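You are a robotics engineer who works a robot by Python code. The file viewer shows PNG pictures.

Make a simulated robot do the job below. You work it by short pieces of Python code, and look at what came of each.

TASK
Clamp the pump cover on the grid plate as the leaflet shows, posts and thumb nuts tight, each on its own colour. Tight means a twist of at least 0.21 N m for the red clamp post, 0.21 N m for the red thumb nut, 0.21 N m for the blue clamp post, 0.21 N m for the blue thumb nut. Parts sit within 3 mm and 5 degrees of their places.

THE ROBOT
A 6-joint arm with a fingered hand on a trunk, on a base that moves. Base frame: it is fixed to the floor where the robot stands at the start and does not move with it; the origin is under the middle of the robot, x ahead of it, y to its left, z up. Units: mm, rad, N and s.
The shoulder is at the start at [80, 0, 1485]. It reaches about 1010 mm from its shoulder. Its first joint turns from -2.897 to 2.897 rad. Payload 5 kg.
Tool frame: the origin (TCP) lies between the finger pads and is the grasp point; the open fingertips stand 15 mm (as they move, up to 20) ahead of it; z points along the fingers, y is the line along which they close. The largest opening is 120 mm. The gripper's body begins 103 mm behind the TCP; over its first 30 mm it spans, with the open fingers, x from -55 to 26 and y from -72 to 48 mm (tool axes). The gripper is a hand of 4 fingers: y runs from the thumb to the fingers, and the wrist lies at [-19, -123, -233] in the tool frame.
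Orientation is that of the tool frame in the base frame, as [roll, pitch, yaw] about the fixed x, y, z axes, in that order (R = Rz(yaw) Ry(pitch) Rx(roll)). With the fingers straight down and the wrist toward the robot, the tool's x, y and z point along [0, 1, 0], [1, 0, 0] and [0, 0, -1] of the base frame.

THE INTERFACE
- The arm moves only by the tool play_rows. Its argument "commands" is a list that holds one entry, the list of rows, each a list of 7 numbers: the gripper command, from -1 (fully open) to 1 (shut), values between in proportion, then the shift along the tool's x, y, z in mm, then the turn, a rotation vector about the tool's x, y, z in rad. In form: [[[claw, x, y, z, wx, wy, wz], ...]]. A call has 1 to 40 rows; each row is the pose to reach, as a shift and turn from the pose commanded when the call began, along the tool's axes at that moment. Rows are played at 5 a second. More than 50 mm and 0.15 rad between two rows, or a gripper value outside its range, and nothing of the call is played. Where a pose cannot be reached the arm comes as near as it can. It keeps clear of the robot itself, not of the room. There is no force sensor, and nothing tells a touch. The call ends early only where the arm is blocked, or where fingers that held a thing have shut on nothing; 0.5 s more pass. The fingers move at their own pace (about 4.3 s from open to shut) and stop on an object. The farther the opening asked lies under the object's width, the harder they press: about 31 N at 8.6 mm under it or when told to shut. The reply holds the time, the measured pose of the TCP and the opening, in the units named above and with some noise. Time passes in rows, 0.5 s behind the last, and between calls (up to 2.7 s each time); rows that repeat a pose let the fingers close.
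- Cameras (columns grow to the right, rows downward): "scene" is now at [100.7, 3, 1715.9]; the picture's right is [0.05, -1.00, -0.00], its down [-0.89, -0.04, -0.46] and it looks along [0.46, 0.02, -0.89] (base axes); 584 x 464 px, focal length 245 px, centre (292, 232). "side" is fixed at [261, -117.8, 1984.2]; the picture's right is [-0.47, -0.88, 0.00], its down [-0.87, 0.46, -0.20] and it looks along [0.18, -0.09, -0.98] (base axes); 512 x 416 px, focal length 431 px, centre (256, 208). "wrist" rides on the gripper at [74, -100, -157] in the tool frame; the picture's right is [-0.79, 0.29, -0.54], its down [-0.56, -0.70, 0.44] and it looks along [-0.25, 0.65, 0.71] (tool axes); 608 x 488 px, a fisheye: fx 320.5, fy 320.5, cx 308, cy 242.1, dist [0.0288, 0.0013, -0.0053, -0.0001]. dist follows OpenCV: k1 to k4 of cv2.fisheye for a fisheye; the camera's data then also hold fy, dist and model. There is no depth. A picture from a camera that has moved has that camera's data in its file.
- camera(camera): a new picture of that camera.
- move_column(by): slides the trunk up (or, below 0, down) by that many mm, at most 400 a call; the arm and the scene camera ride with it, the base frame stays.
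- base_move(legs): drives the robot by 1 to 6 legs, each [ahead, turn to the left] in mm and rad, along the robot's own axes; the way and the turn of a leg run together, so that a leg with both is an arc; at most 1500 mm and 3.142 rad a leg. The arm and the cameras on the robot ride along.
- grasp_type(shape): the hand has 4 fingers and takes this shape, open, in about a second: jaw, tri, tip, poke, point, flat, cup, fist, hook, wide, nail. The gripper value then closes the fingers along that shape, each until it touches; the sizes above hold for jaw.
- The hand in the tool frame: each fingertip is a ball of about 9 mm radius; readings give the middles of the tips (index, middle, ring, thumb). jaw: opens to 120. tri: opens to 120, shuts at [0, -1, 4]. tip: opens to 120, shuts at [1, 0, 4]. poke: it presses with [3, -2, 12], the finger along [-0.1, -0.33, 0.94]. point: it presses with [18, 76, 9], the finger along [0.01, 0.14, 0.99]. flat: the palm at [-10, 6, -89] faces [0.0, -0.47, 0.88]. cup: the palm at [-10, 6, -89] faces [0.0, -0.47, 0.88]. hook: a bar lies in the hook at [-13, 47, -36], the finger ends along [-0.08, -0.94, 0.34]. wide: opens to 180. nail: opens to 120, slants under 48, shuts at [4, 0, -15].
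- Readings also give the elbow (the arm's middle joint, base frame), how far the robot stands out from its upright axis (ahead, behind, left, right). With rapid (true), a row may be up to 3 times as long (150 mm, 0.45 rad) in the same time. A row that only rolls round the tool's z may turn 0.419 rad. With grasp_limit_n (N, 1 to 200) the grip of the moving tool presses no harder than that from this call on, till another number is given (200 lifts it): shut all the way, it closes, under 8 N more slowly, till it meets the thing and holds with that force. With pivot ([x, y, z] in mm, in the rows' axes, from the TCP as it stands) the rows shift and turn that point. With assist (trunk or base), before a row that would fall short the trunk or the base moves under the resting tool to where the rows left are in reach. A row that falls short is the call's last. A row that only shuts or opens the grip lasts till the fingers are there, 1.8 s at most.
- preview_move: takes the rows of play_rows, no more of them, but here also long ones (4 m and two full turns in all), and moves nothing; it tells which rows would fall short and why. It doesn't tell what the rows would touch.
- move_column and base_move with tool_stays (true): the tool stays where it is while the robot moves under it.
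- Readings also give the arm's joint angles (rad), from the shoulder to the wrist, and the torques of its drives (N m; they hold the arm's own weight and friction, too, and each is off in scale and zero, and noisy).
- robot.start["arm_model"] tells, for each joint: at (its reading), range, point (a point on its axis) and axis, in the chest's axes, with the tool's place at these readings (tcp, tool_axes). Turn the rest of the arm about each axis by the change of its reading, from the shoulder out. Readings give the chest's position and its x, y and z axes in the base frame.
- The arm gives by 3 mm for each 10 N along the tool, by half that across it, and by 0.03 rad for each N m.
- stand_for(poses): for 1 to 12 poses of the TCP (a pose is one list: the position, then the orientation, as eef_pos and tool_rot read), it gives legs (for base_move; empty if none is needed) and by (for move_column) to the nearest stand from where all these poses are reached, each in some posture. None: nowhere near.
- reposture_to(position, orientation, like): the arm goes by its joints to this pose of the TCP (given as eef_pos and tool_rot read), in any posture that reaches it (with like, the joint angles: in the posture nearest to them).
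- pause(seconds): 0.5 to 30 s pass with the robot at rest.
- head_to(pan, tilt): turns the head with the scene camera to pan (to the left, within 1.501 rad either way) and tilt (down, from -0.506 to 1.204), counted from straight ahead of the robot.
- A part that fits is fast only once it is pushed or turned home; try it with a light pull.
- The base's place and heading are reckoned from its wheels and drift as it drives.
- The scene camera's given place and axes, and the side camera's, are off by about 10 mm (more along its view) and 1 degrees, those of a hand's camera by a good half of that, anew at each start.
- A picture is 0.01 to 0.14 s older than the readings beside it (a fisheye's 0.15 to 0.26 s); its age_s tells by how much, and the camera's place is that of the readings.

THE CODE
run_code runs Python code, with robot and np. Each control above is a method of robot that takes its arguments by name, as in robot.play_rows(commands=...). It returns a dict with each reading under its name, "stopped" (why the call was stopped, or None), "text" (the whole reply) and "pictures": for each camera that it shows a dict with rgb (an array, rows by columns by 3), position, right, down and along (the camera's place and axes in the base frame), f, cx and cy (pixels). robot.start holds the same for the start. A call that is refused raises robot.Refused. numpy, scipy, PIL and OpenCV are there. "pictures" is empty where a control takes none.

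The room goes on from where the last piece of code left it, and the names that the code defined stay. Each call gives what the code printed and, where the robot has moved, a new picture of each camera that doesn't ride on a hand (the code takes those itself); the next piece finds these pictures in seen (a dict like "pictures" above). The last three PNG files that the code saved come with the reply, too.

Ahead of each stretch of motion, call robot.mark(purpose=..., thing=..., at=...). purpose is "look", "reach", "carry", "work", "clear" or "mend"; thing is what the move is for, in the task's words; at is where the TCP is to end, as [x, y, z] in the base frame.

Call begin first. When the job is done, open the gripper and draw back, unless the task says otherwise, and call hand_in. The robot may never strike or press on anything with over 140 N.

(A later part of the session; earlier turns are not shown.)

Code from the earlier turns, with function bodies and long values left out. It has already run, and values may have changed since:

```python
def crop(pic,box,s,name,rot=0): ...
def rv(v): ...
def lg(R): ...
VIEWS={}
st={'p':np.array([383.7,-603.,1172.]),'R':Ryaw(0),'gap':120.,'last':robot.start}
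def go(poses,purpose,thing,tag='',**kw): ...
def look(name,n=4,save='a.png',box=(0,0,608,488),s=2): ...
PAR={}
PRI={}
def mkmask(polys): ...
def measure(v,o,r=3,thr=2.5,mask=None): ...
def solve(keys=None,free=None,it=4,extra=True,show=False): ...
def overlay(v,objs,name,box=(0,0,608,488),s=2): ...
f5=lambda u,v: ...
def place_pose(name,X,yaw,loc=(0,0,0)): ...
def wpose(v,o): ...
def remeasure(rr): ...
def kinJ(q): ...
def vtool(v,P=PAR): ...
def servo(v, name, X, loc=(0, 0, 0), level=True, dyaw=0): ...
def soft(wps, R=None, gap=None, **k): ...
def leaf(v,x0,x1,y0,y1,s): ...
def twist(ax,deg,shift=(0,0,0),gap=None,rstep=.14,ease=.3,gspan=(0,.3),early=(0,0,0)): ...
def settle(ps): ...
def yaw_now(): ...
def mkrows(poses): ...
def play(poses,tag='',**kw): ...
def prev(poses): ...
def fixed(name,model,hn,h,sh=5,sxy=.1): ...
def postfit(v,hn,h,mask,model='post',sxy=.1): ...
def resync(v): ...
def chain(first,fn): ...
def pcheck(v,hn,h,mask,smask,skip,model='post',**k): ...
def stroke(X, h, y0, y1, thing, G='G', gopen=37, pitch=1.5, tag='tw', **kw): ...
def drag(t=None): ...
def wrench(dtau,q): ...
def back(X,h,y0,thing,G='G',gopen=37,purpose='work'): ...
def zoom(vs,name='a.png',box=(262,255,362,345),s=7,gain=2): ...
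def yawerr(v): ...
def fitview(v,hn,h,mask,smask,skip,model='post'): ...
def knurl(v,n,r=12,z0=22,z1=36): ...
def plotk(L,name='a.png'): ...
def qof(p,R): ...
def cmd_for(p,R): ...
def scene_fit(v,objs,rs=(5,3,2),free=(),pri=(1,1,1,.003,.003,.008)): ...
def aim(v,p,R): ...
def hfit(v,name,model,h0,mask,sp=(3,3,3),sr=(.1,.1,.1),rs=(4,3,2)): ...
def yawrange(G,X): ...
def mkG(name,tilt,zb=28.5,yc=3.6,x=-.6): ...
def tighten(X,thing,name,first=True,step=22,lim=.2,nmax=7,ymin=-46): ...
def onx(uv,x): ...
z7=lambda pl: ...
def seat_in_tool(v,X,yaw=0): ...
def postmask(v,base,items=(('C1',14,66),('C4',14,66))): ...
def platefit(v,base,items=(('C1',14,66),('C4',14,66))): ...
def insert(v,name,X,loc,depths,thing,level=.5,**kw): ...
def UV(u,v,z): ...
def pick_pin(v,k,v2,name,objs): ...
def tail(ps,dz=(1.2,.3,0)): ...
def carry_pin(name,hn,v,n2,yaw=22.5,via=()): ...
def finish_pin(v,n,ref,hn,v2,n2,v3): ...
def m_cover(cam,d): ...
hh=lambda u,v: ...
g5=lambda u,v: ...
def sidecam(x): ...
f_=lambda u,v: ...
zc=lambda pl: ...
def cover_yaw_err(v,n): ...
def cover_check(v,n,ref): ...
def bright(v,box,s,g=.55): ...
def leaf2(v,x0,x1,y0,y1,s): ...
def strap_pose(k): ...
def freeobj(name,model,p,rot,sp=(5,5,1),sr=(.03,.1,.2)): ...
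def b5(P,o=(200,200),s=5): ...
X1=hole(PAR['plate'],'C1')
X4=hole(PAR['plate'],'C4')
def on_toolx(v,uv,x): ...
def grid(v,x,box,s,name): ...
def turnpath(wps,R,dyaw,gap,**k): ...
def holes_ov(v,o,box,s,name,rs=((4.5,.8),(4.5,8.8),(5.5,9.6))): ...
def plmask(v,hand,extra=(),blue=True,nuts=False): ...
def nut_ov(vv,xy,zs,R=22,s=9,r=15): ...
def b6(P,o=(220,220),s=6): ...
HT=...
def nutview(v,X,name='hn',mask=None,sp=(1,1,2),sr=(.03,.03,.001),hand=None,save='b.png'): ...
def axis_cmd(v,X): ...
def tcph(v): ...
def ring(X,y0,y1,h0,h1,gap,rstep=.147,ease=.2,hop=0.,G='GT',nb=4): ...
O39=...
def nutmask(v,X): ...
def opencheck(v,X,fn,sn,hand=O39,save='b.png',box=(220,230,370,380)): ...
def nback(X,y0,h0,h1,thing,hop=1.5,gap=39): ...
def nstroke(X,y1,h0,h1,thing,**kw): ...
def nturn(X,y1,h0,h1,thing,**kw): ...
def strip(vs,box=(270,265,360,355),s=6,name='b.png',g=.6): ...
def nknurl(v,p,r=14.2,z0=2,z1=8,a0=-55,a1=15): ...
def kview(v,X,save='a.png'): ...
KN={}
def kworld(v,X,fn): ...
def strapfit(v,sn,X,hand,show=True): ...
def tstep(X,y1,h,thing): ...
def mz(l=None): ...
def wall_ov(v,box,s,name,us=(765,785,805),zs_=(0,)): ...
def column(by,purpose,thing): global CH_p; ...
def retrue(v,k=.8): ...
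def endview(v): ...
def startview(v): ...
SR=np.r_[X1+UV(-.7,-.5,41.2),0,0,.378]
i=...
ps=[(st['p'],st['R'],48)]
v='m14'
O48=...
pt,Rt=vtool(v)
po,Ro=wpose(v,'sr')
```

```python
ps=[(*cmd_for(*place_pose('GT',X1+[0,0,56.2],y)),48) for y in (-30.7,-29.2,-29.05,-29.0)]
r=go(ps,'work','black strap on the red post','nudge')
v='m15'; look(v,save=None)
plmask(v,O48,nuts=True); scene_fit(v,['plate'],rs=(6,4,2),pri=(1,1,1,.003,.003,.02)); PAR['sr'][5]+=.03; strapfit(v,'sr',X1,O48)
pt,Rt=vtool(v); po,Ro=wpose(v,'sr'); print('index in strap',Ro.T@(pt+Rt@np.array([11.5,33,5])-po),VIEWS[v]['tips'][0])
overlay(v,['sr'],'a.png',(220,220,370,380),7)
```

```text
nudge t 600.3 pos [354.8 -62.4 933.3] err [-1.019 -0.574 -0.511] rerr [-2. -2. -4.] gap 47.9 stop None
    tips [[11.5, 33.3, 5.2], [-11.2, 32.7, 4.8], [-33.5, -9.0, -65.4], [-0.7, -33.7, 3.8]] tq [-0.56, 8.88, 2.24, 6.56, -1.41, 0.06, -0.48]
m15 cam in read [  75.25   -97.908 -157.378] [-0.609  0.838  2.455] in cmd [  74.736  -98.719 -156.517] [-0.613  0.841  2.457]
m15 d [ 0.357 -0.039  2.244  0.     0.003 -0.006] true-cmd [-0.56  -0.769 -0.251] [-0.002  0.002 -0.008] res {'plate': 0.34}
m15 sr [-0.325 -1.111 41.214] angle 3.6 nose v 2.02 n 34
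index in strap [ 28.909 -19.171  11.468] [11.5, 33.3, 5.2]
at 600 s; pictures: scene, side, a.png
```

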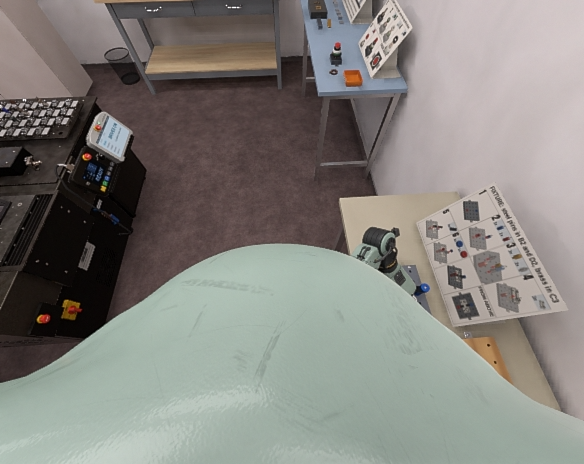

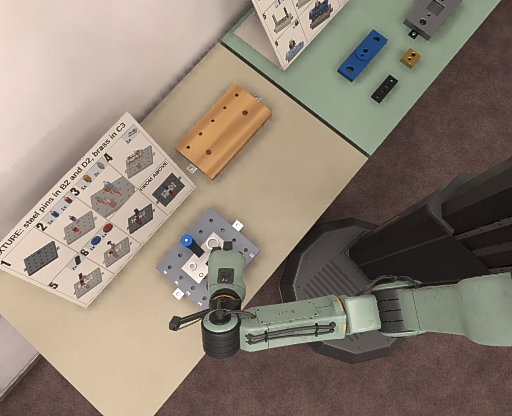

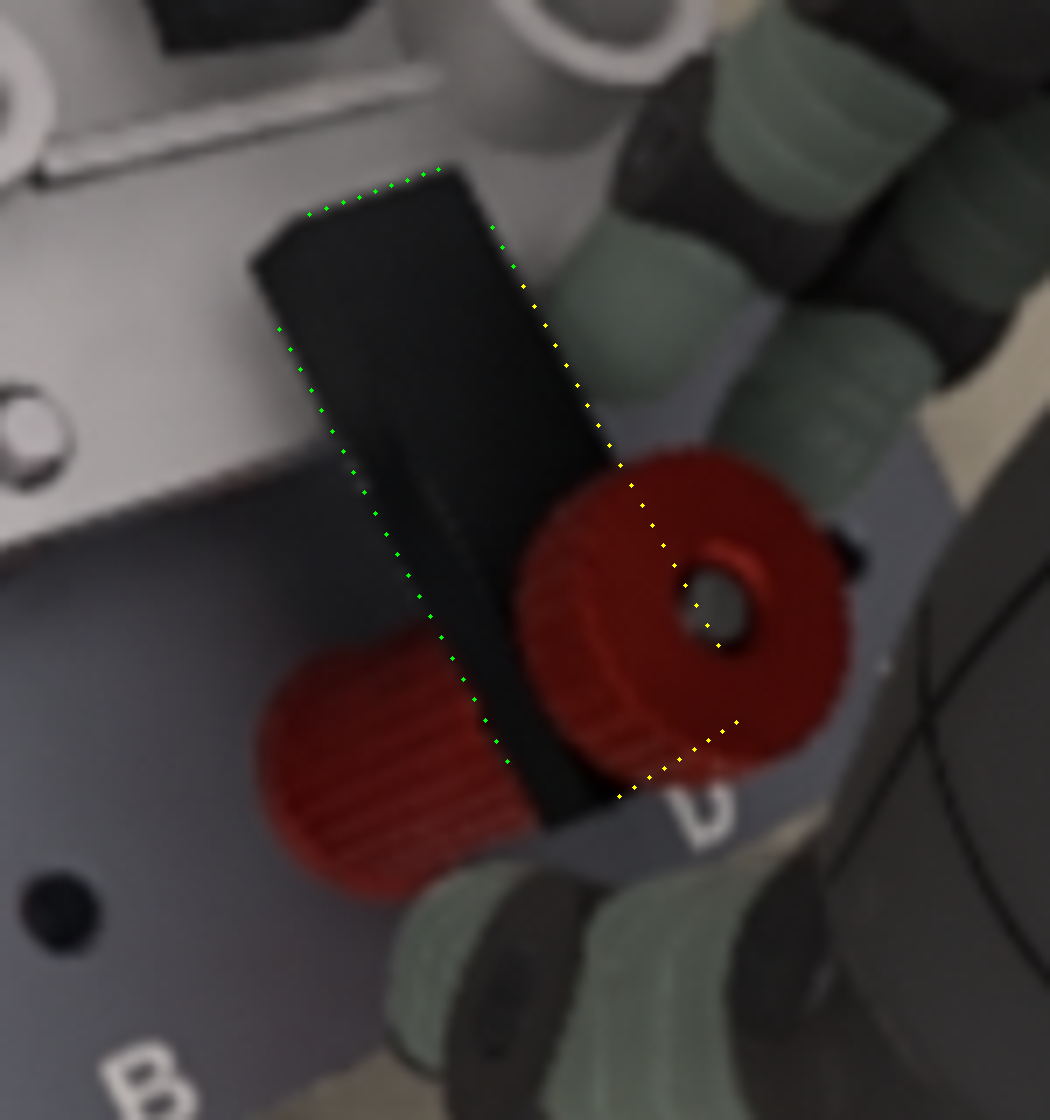

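```python
SR=PAR['sr'].copy()
first=[(*cmd_for(*place_pose('GT',X1+[0,0,h],y)),g) for y,h,g in ((-31,59,48),(-31,67,48),(-28,71.5,44))]
ps=chain(first,lambda:settle(ring(X1,-28,154,71.5,69.8,39,hop=1.2)))
r=go(ps,'work','red thumb nut','back')
startview('m16')
r=nstroke(X1,-46,69.9,69.4,'red thumb nut')
a=endview('m17e'); print(mz())
overlay('m17e',['sr'],'a.png',(220,240,370,380),7)
```

```text
back t 606.2 pos [356.3 -65.3 947.5] err [-0.086 -1.903  0.094] rerr [ 2. -4. -3.] gap 40.4 stop None
    tips [[10.8, 28.5, 5.0], [-10.4, 28.9, 5.4], [-32.8, -7.8, -64.7], [0.4, -30.0, 3.4]] tq [0.27, 13.49, 1.89, 7.82, 1.26, -0.29, -0.36]
m16 cam in read [  72.893 -100.655 -157.412] [-0.608  0.84   2.452] in cmd [  75.493 -100.879 -157.442] [-0.613  0.835  2.453]
m16 d [-1.144  1.381  0.91  -0.002  0.001 -0.005] true-cmd [-1.587 -0.639 -0.933] [-0.001  0.    -0.01 ] res {'plate': 0.25}
NUT [-0.004 -0.004 58.102] in tool [-1.188  0.185 12.453] tcph 70.6
tw t 612.7 pos [355.  -62.2 945.9] err [-0.937 -0.404 -1.108] rerr [ 3. -0. -1.] gap 22.3 stop None
    tips [[11.5, 18.8, 4.5], [-10.8, 19.6, 4.9], [-32.8, -5.2, -77.9], [-0.1, -21.8, 2.8]] tq [-1.27, 12.46, 2.24, 7.2, -1.1, -0.13, -0.44]
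   drag [0.011 0.036]
m17e cam in read [  74.964  -98.644 -158.148] [-0.611  0.837  2.453] in cmd [  73.765  -98.666 -157.369] [-0.609  0.836  2.455]
m17e d [ 0.857 -0.04   1.368  0.001  0.002 -0.002] true-cmd [-0.294 -0.843 -1.254] [ 0.003  0.004 -0.002] res {'plate': 0.34}
m17e sr [-0.689 -0.829 41.182] angle 3.64 nose v 2.35 n 36
   tcph 69.8
0.64
at 613 s; pictures: scene, side, a.png
```

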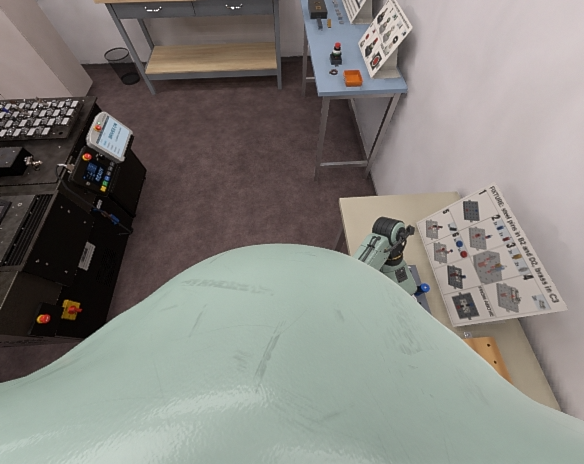

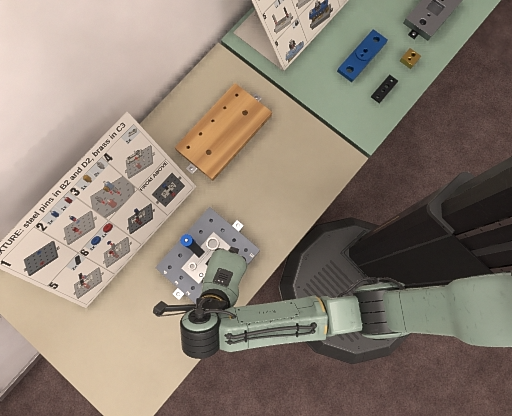

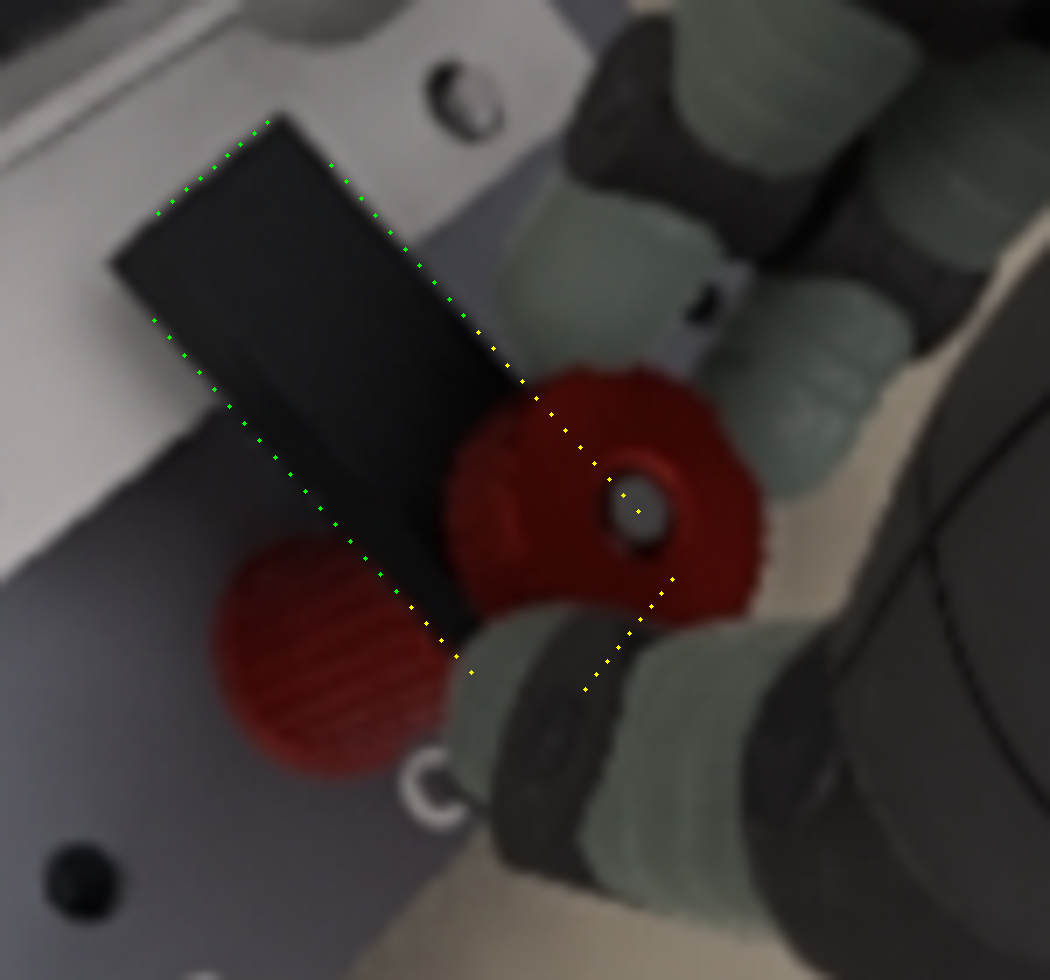

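```python
r=nback(X1,154,69.4,69.6,'red thumb nut',hop=2)
startview('m18')
r=nstroke(X1,62,69.7,69.5,'red thumb nut')
kview('m19',X1); print(mz())
```

```text
back t 619.7 pos [357.5 -64.4 947. ] err [ 1.113 -1.004 -0.206] rerr [ 5. -3. -2.] gap 39.5 stop None
    tips [[12.0, 28.0, 5.4], [-10.6, 29.2, 4.6], [-33.2, -8.2, -66.2], [-0.2, -29.7, 4.2]] tq [-0.61, 12.29, 1.31, 7.06, 1.35, -0.3, -0.21]
m18 cam in read [  71.727  -99.474 -158.358] [-0.609  0.841  2.451] in cmd [  73.213 -100.774 -157.748] [-0.617  0.838  2.45 ]
m18 d [-0.678  0.06   1.172 -0.003  0.001 -0.014] true-cmd [-0.252 -0.181 -0.411] [ 0.001  0.001 -0.018] res {'plate': 0.22}
NUT [ 0.002 -0.003 57.056] in tool [-0.166  1.155 13.824] tcph 70.9
tw t 623.2 pos [355.  -63.5 945.2] err [-0.261 -0.792 -1.858] rerr [ 1.  2. -4.] gap 23.2 stop None
    tips [[11.0, 18.7, 4.4], [-11.5, 19.9, 3.5], [-33.0, -5.3, -78.4], [-0.1, -21.3, 2.8]] tq [-1.65, 5.79, 1.99, 9.33, 1.51, 0.63, -0.16]
   drag [-0.004  0.053]
m19 cam in read [  73.036  -98.351 -159.595] [-0.608  0.837  2.455] in cmd [  72.953  -98.845 -157.913] [-0.608  0.837  2.46 ]
m19 d [0.163 0.708 0.181 0.006 0.001 0.013] true-cmd [-0.337 -0.342 -2.575] [0.006 0.005 0.007] res {'plate': 0.22}
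hn [ 0.299 -0.451 11.744 -0.011  0.003 -0.   ] world [354.358 -63.215 932.742] [-0.001 -0.     1.   ] res 0.3332054869542105
   nut [-0.854  0.04  56.828] tcph 68.6 (array([ 0.1,  2.4, -4.2]), array([ 0.4, -0.7, -1.1]))
   knurl phase in hand 3.8 amp 0.4 cam az -154.9
0.54
at 623 s; pictures: scene, side, a.png
```

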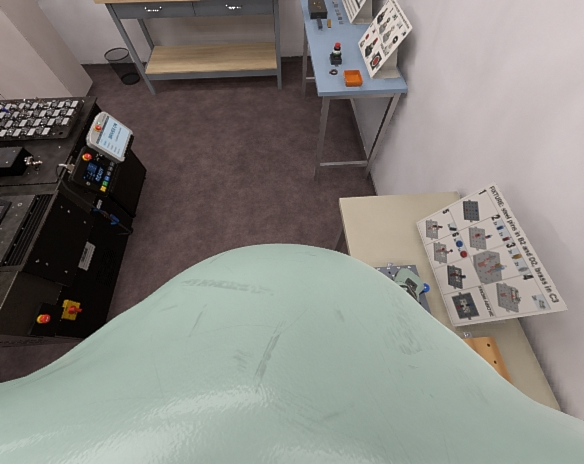

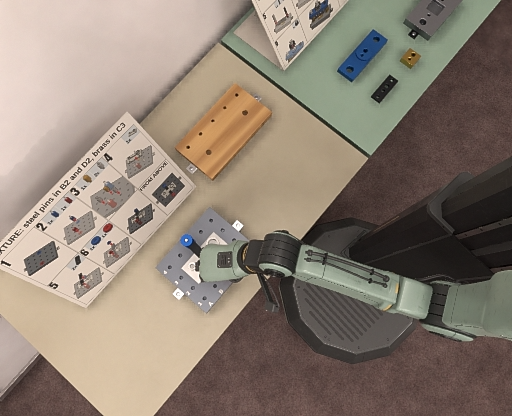

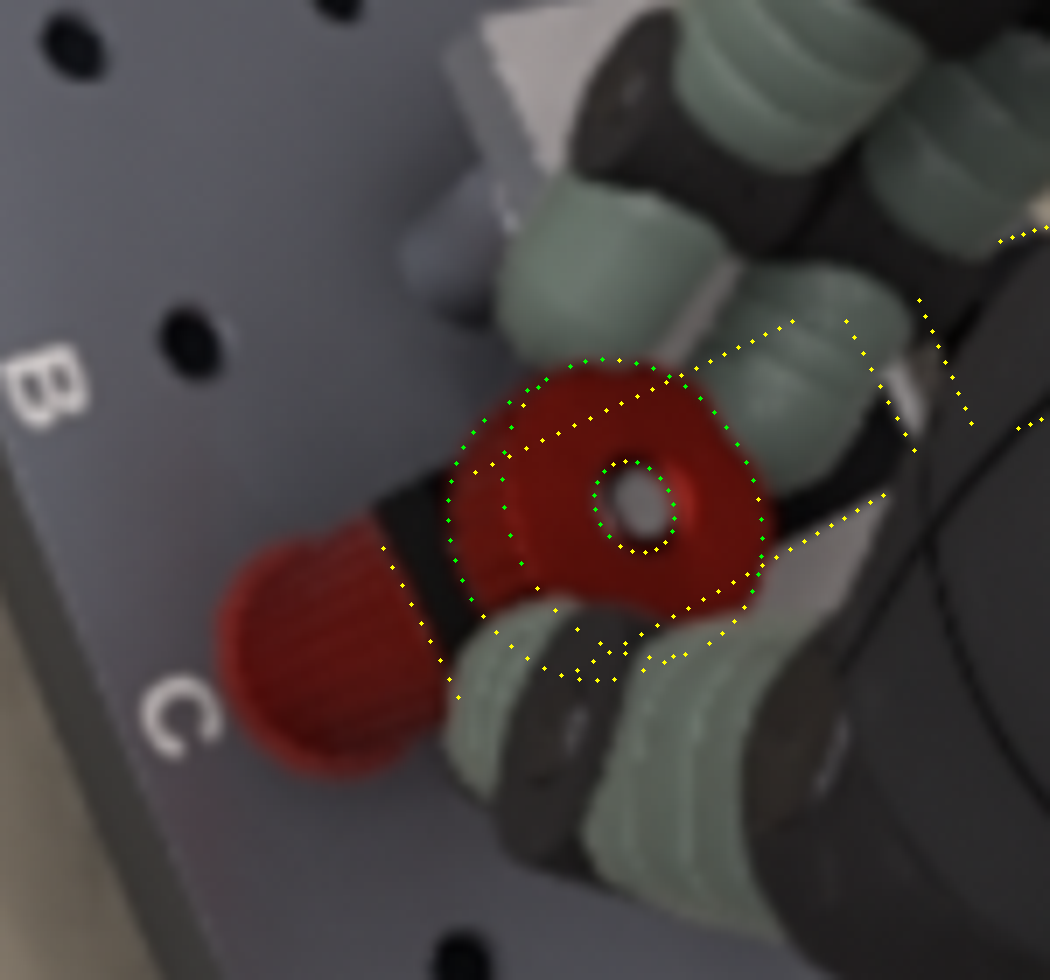

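```python
r=nturn(X1,-46,70.0,69.6,'red thumb nut')
SRk=SR.copy(); a=endview('m20e'); print(mz())
overlay('m20e',['sr'],'a.png',(220,240,370,380),7); strip(['m17e','m20e'],box=(230,250,350,360),s=6)
```

```text
tw t 626.7 pos [355.6 -59.9 946.1] err [-0.336  1.897 -1.107] rerr [ 4.  4. -2.] gap 22.8 stop None
    tips [[11.0, 19.4, 4.5], [-12.2, 19.9, 4.5], [-33.0, -5.3, -78.4], [-1.3, -20.8, 3.7]] tq [-0.98, 10.55, 2.02, 7.09, -0.78, -0.59, -0.24]
   drag [0.017 0.022]
m20e cam in read [  72.666  -97.823 -157.222] [-0.606  0.841  2.452] in cmd [  73.908  -98.386 -156.668] [-0.605  0.834  2.455]
m20e d [ 0.072 -0.374  1.527 -0.     0.     0.019] true-cmd [-0.581  0.148 -1.612] [0.003 0.004 0.019] res {'plate': 0.31}
m20e sr [-0.177 -0.289 41.189] angle 0.26 nose v -0.06 n 35
   tcph 69.7
0.29
at 627 s; pictures: scene, side, a.png, b.png
```

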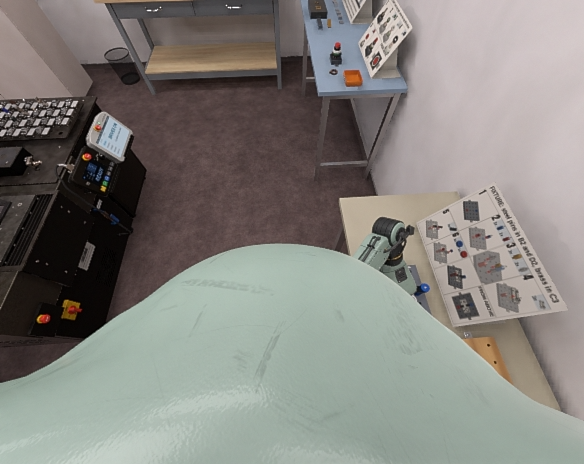

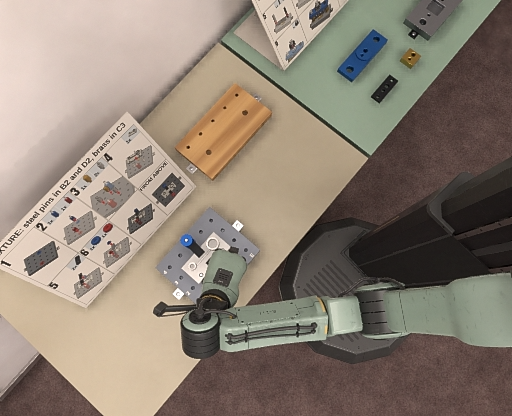

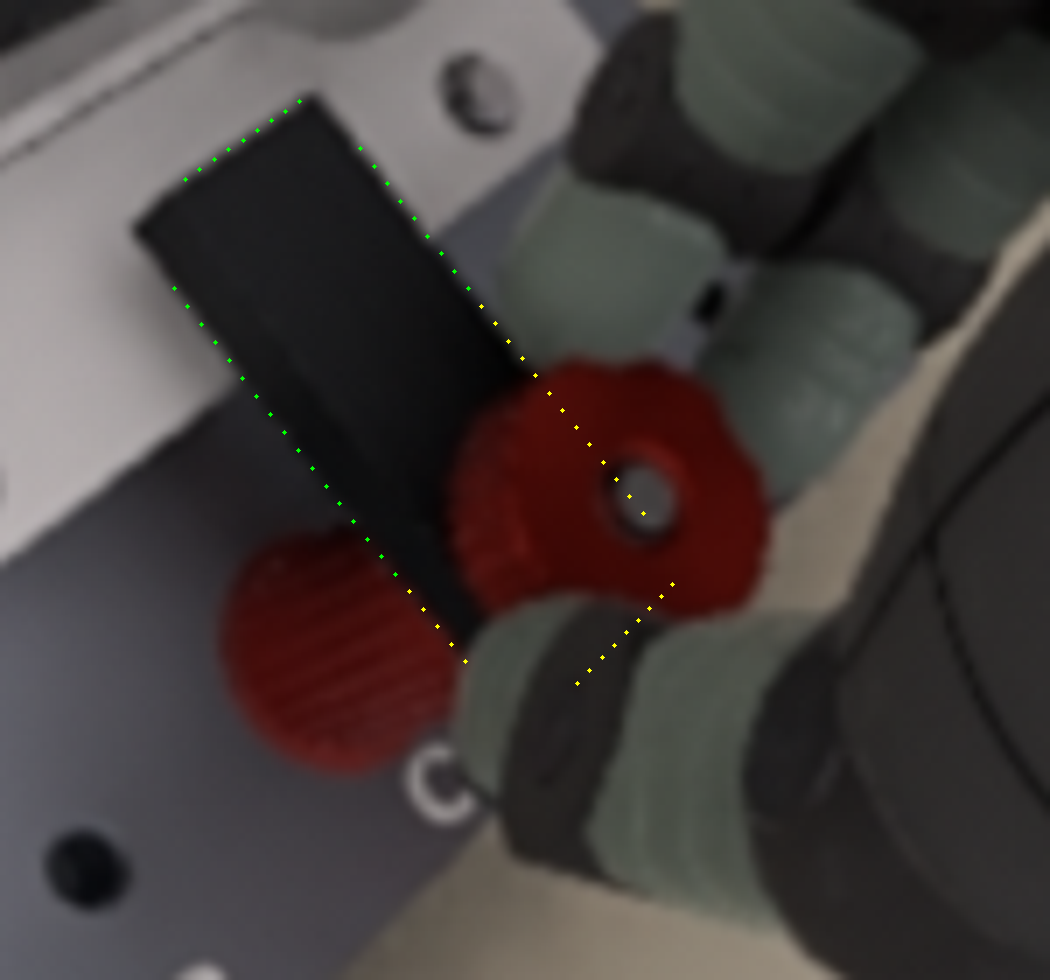

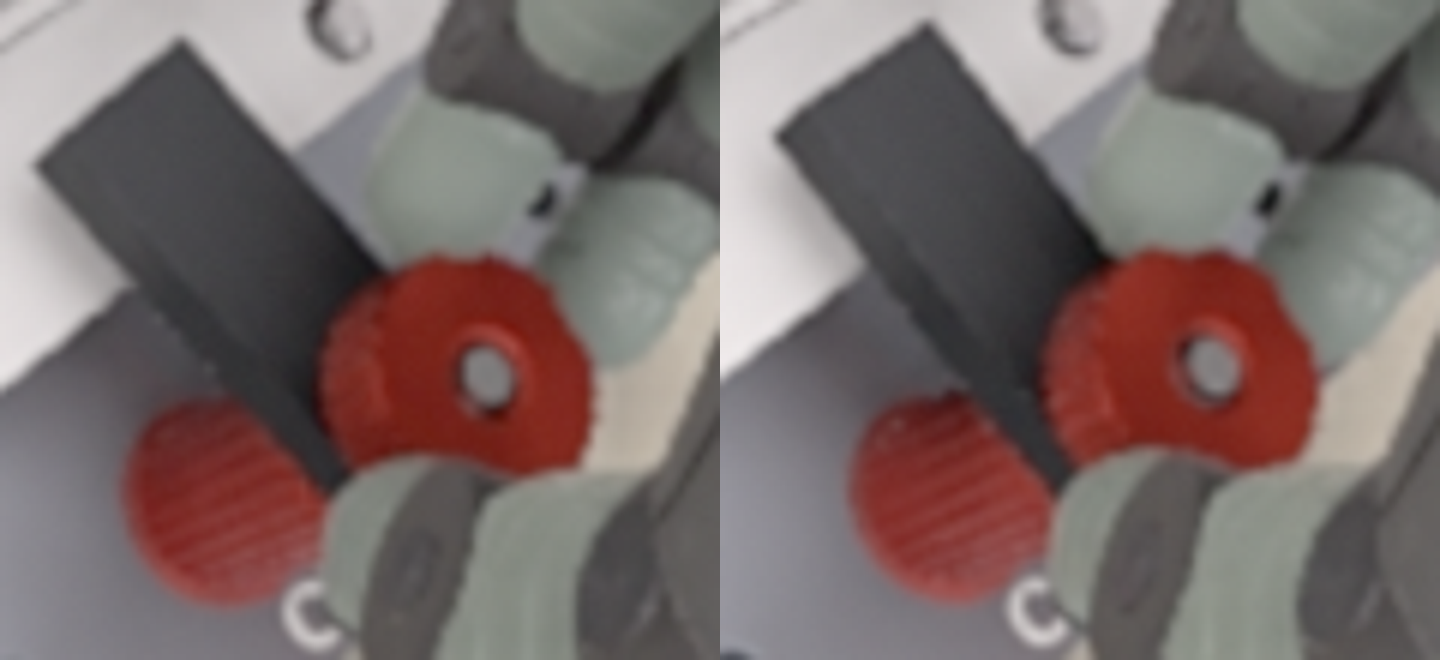

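```python
SR=PAR['sr'].copy()
ps=ring(X1,yaw_now(),153,69.6,69.6,39)
out=[]
for a,b,g in ps:
    y=np.degrees(np.arctan2(b[1,1],b[0,1])); out.append((a+[0,0,np.interp(y,[-46,-20,95,140],[0,2.2,2.2,-4.9])],b,g))
r=go([(st['p'],st['R'],39)]+settle(out),'work','red thumb nut','back')
startview('m21'); print(mz(),yawerr('m21'))
kworld('m21',X1,'fr'); crop(VIEWS['m21'],(220,250,370,400),7,'a.png')
```

```text
back t 633.6 pos [353.9 -62.5 943.9] err [-2.47   0.901  1.596] rerr [ 2. -0. -2.] gap 39.7 stop None
    tips [[10.8, 29.4, 5.2], [-11.9, 27.8, 4.9], [-33.0, -9.9, -65.8], [0.1, -30.2, 2.4]] tq [-0.83, 12.56, 2.02, 8.19, 1.19, -0.37, -0.48]
m21 cam in read [  73.321 -102.674 -156.866] [-0.609  0.835  2.453] in cmd [  74.125 -100.039 -158.252] [-0.613  0.836  2.454]
m21 d [ 1.059 -0.042  0.075 -0.002  0.001 -0.011] true-cmd [-0.687  0.11  -0.611] [-0.002  0.002 -0.016] res {'plate': 0.29}
NUT [ 0.01   0.002 56.486] in tool [-0.132  0.62   9.292] tcph 65.8
0.64 (array([ 2.2, -1.3, -0.8]), array([-0.5,  0.1,  0.6]))
at 634 s; pictures: scene, side, a.png
```

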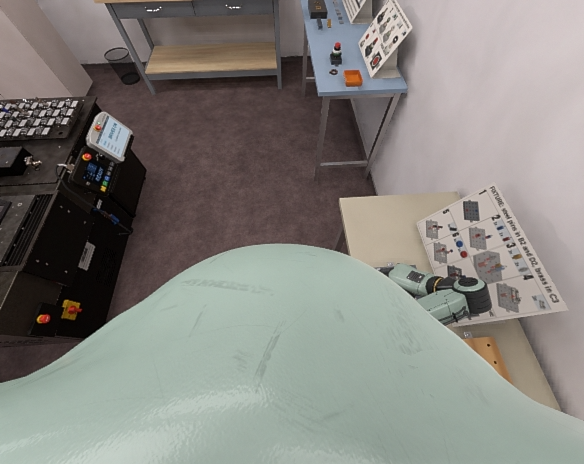

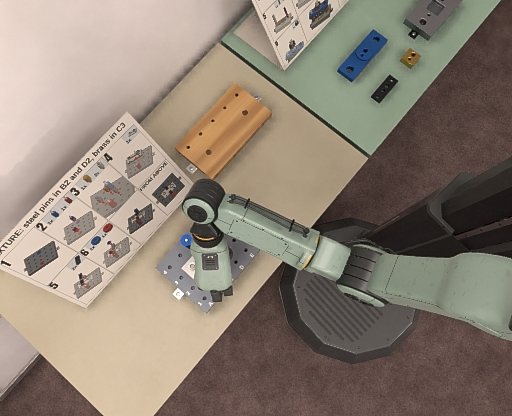

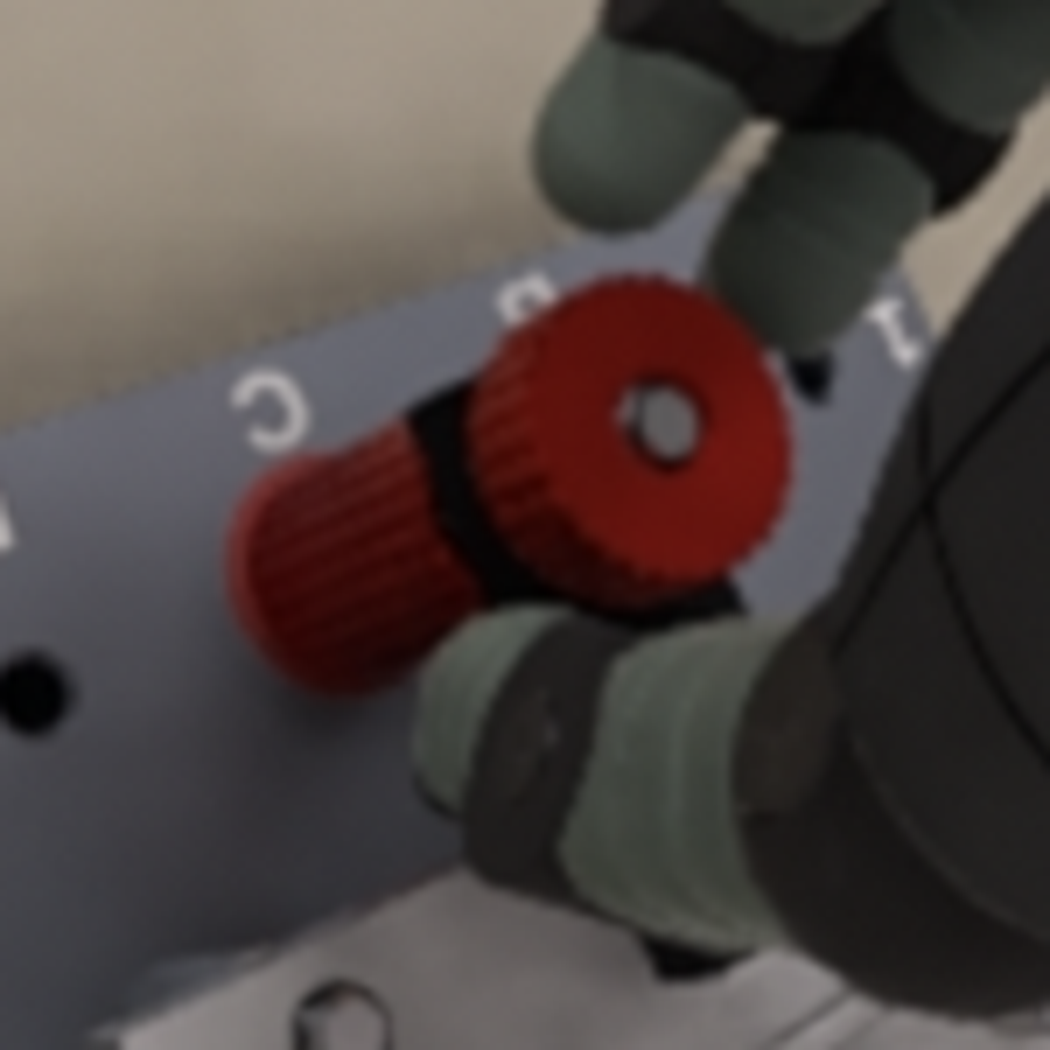

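```python
p,R=cmd_for(*place_pose('GT',X1+[0,0,64.6],153))
ps=chain([(p,R,39),(p,R,0)],lambda:settle(ring(X1,153,133,64.6,64.6,0,rstep=.12,ease=0)))
r=go(ps,'work','red thumb nut','tight',grasp_limit_n=200); print(drag(),mz())
kview('m22',X1,save=None)
if drag()[0]>-.06:
    tstep(X1,113,64.6,'red thumb nut'); print(mz()); kview('m23',X1)
    plotk([(KN[k][0]+KN[k][2],KN[k][1]) for k in ('m21','m22','m23')],'c.png')
```

```text
tight t 636.1 pos [353.8 -63.4 940.4] err [-2.237  0.009 -1.787] rerr [-1. -1.  2.] gap 17.4 stop None
    tips [[12.2, 15.2, 5.3], [-10.9, 19.2, 4.0], [-33.4, -5.9, -76.4], [-4.4, -20.4, 2.5]] tq [-0.02, 13.78, 1.7, 8.28, 1.5, 0.6, -0.41]
[0.134 0.171] 0.46
m22 cam in read [  73.499 -101.278 -158.291] [-0.607  0.838  2.452] in cmd [  74.979  -99.606 -156.652] [-0.605  0.836  2.451]
m22 d [ 0.555  0.283  0.289 -0.     0.     0.006] true-cmd [-1.957 -0.595 -3.041] [-0.003  0.001  0.006] res {'plate': 0.3}
hn [-1.609 -0.297  6.577 -0.006 -0.002  0.   ] world [355.436 -63.145 932.561] [-0.    -0.001  1.   ] res 0.31141746549272803
   nut [ 0.171 -0.299 56.647] tcph 63.2 (array([-1.5, -1.4,  2.8]), array([-1.5, -0.6, -1.7]))
   knurl phase in hand -4.0 amp 4.7 cam az -85.2
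tight t 637.4 pos [353.8 -64.2 941.8] err [-1.905 -0.898 -0.38 ] rerr [ 3.  3. 11.] gap 17.2 stop None
    tips [[13.0, 15.0, 4.8], [-10.9, 19.3, 5.0], [-32.9, -4.6, -78.0], [-4.1, -19.7, 3.6]] tq [0.86, 9.81, 1.6, 8.76, 0.73, 0.65, -0.29]
   drag [0.139 0.178]
0.31
m23 cam in read [  72.113 -101.242 -156.778] [-0.611  0.84   2.453] in cmd [  72.802 -102.699 -156.138] [-0.604  0.847  2.443]
m23 d [-0.003  1.121  0.093 -0.001  0.001  0.004] true-cmd [-1.524 -0.408 -2.418] [0.002 0.007 0.012] res {'plate': 0.21}
hn [-0.949  0.089  7.116 -0.009  0.003  0.   ] world [354.95  -63.241 932.64 ] [-0.    -0.001  1.   ] res 0.3879587564738517
   nut [-0.315 -0.206 56.726] tcph 63.8 (array([ 3.7,  3. , 10.7]), array([-0.6, -1.2, -0.8]))
   knurl phase in hand 2.2 amp 4.2 cam az -104.0
at 637 s; pictures: scene, side, a.png, c.png
```

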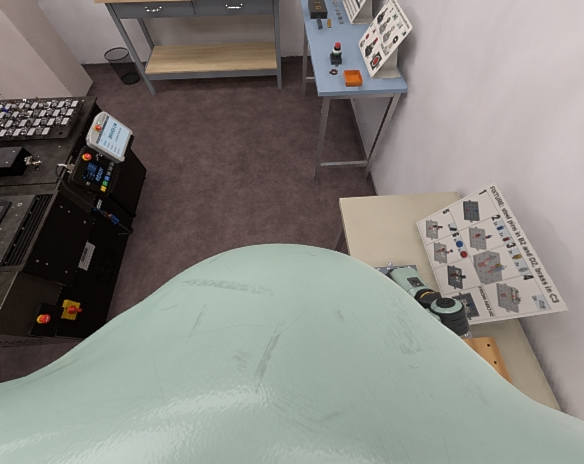

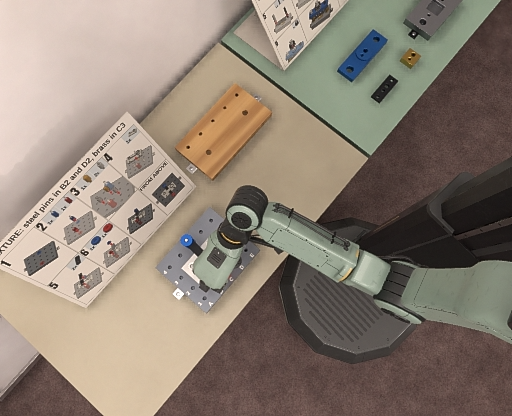

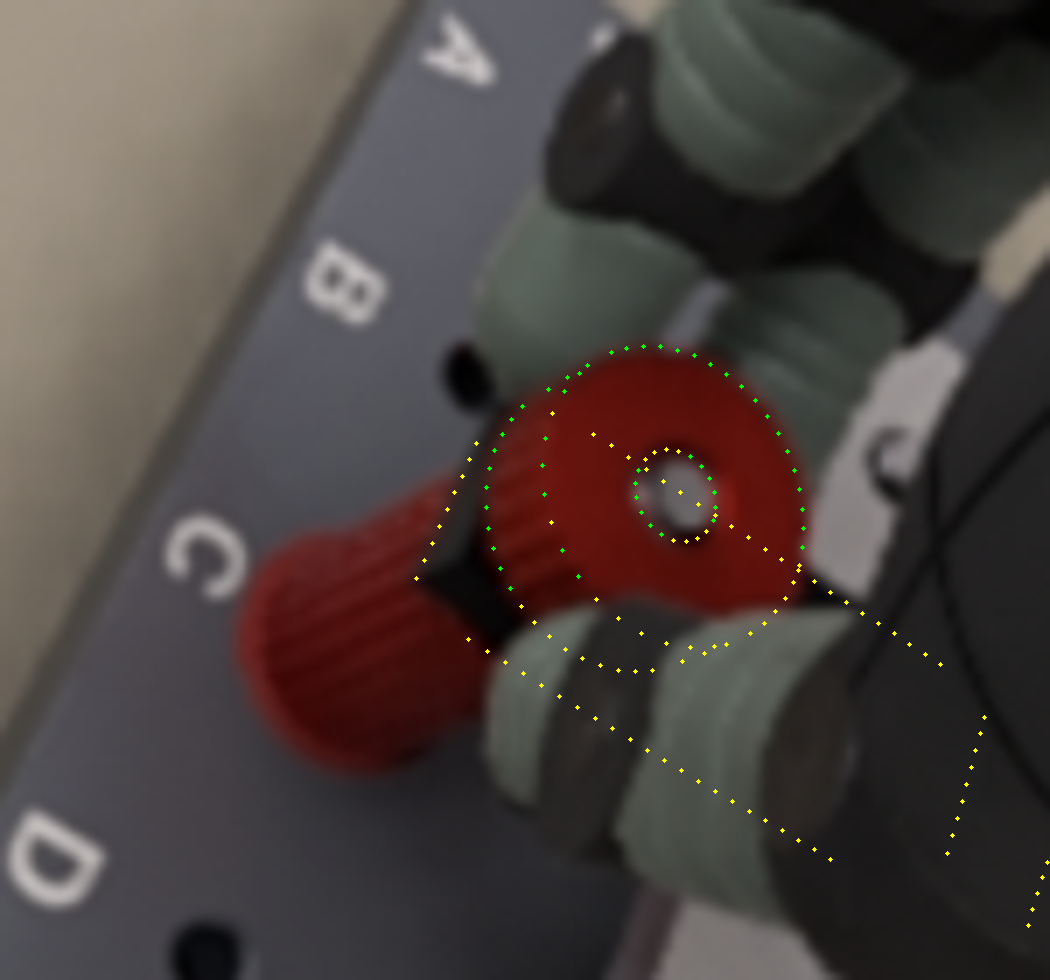

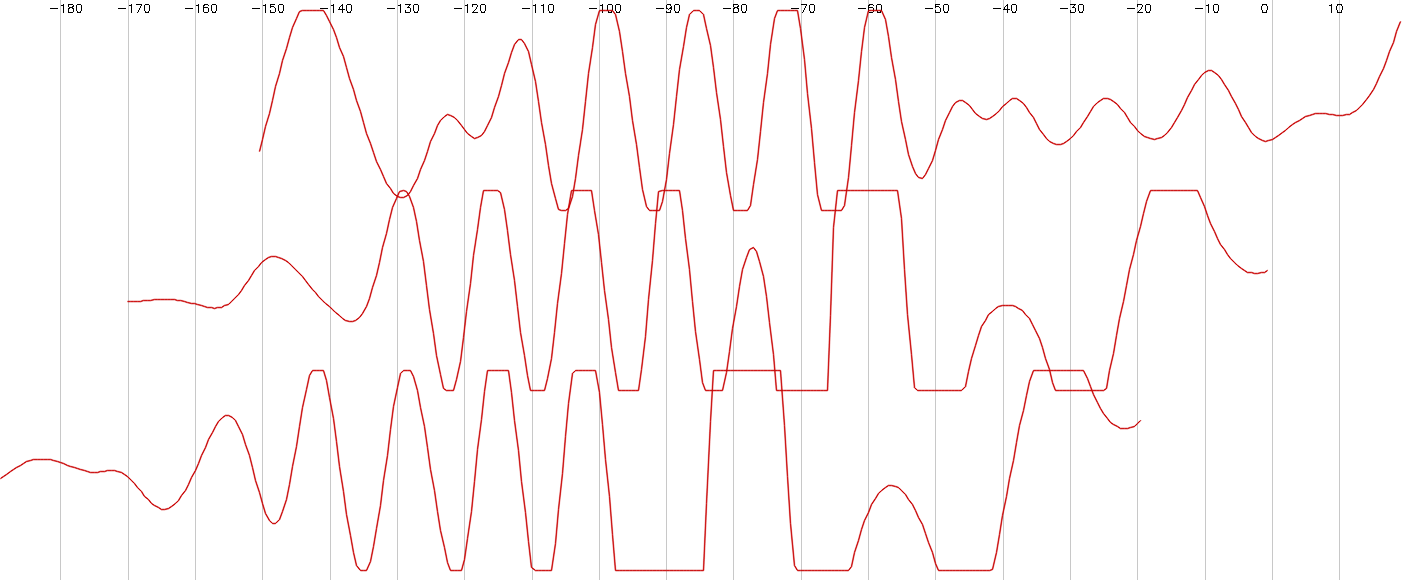

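```python
tstep(X1,95,64.9,'red thumb nut'); print(mz()); kview('m24',X1)
plotk([(KN[k][0]+KN[k][2],KN[k][1]) for k in ('m22','m23','m24')],'c.png')
```

```text
tight t 638.8 pos [350.  -58.  942.1] err [-5.462  5.115 -0.38 ] rerr [ 3. -0.  2.] gap 12.3 stop None
    tips [[10.7, 9.2, 3.4], [-10.1, 15.5, 3.4], [-32.9, -4.6, -78.0], [16.2, 3.4, -5.3]] tq [4.97, 7.96, 2.05, 8.21, -2.83, 0.2, -0.81]
   drag [-1.058  0.294]
0.41
m24 cam in read [  72.204  -99.817 -157.816] [-0.605  0.839  2.454] in cmd [  76.991  -94.916 -157.075] [-0.605  0.844  2.451]
m24 d [ 0.754  0.178 -1.392 -0.001 -0.002  0.002] true-cmd [-4.891  4.795 -3.608] [0.001 0.001 0.002] res {'plate': 0.24}
hn [-4.681 -5.118  6.286 -0.003  0.002  0.   ] world [355.68  -62.975 932.559] [ 0. -0.  1.] res 0.464305382233115
   nut [ 0.461 -0.234 56.645] tcph 63.0 (array([2.9, 1.2, 2.9]), array([-4.8,  5. , -0.6]))
   knurl phase in hand 0.4 amp 1.0 cam az -125.7
at 639 s; pictures: scene, side, a.png, c.png
```

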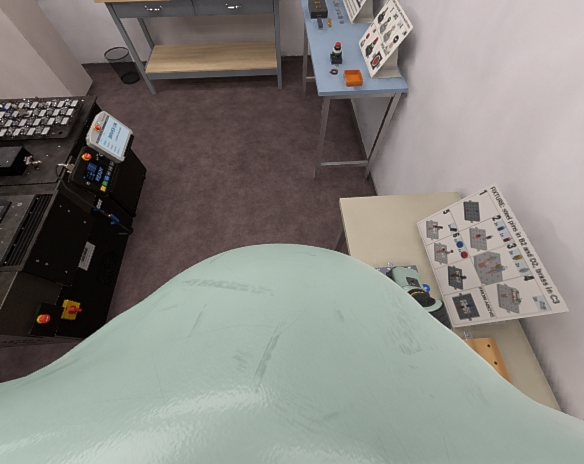

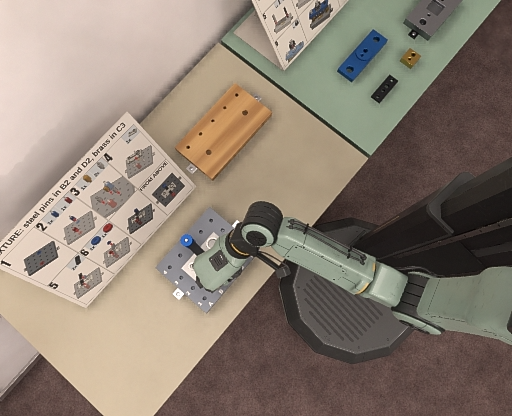

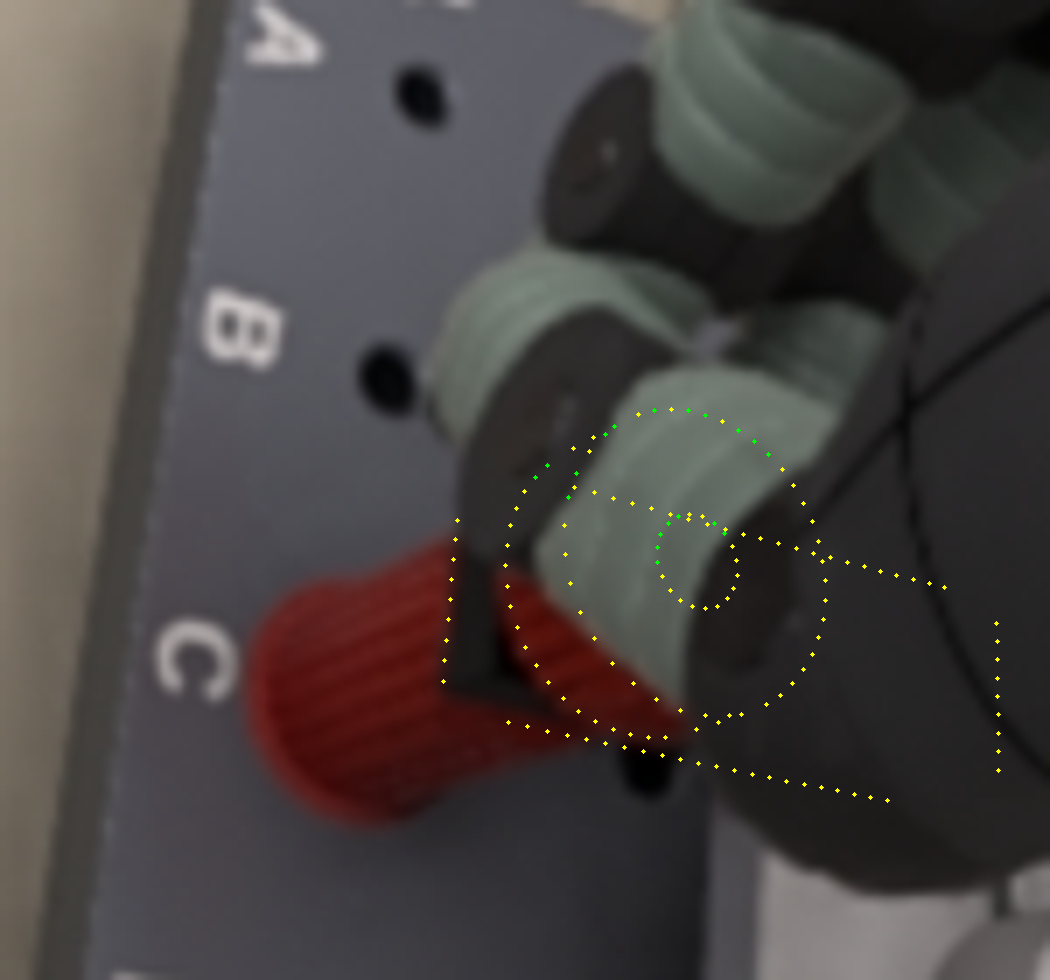

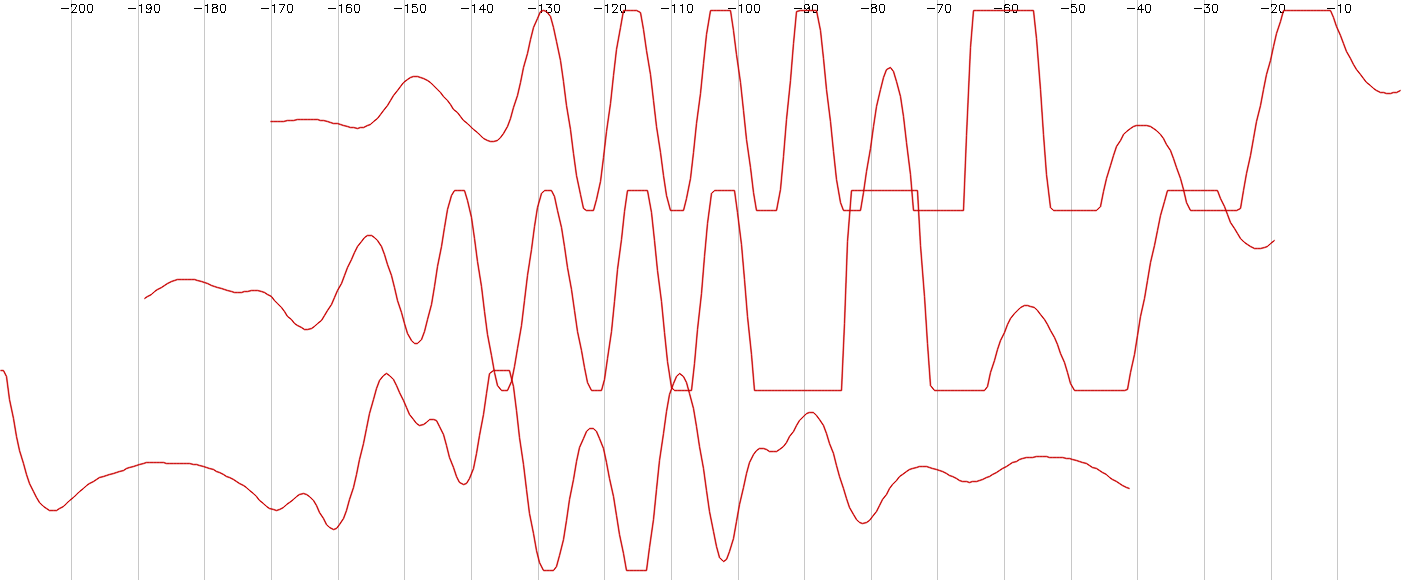

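```python
p0=st['p'].copy(); R0=st['R'].copy()
ps=chain([(p0,R0,48)],lambda:soft([p0+[0,0,22],p0+UV(4,-4,42)],R0,48,n=4))
r=go(ps,'clear','red thumb nut','rel')
v='m25'; look(v,8,save='a.png'); PAR['sr']=SR.copy(); opencheck(v,X1,'fr','sr',hand=O48,box=(180,250,330,400)); print(yawerr(v))
strapfit(v,'sr',X1,O48)
plotk([(KN[k][0]+KN[k][2],KN[k][1]) for k in ('m21','m23')]+[kworld('m25',X1,'fr')]+[kworld(k,X4,'fb') for k in ('n22','n21','n27','m5')],'c.png')
```

```text
rel t 641.0 pos [359.4 -66.3 984.4] err [-1.271 -0.98  -0.08 ] rerr [-1.  1.  3.] gap 48.1 stop None
    tips [[10.6, 32.1, 5.2], [-11.2, 33.2, 3.9], [-33.3, -7.8, -65.7], [-0.2, -33.8, 3.5]] tq [-1.21, 9.31, 2.53, 8.6, 1.17, 0.58, -0.26]
m25 cam in read [  73.217  -99.931 -156.022] [-0.612  0.839  2.454] in cmd [  74.125 -100.892 -156.084] [-0.609  0.838  2.452]
m25 d [ 0.492  0.965 -1.329  0.001 -0.001  0.001] true-cmd [-0.868 -0.439 -3.899] [-0.     0.002  0.   ] res {'plate': 0.19}
nut [-0.003 -0.002 56.153] in tool [ 4.171  3.225 48.531] tcph 104.7 tilt [-0.004 -0.   ] | strap [-0.4    0.176 41.19 ] 1.0
(array([-0.6, -0.2,  2.5]), array([-0.6, -1.2, -0.9]))
m25 sr [-0.413  0.285 41.193] angle 0.82 nose v 1.0 n 13
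at 641 s; pictures: scene, side, a.png, b.png, c.png
```

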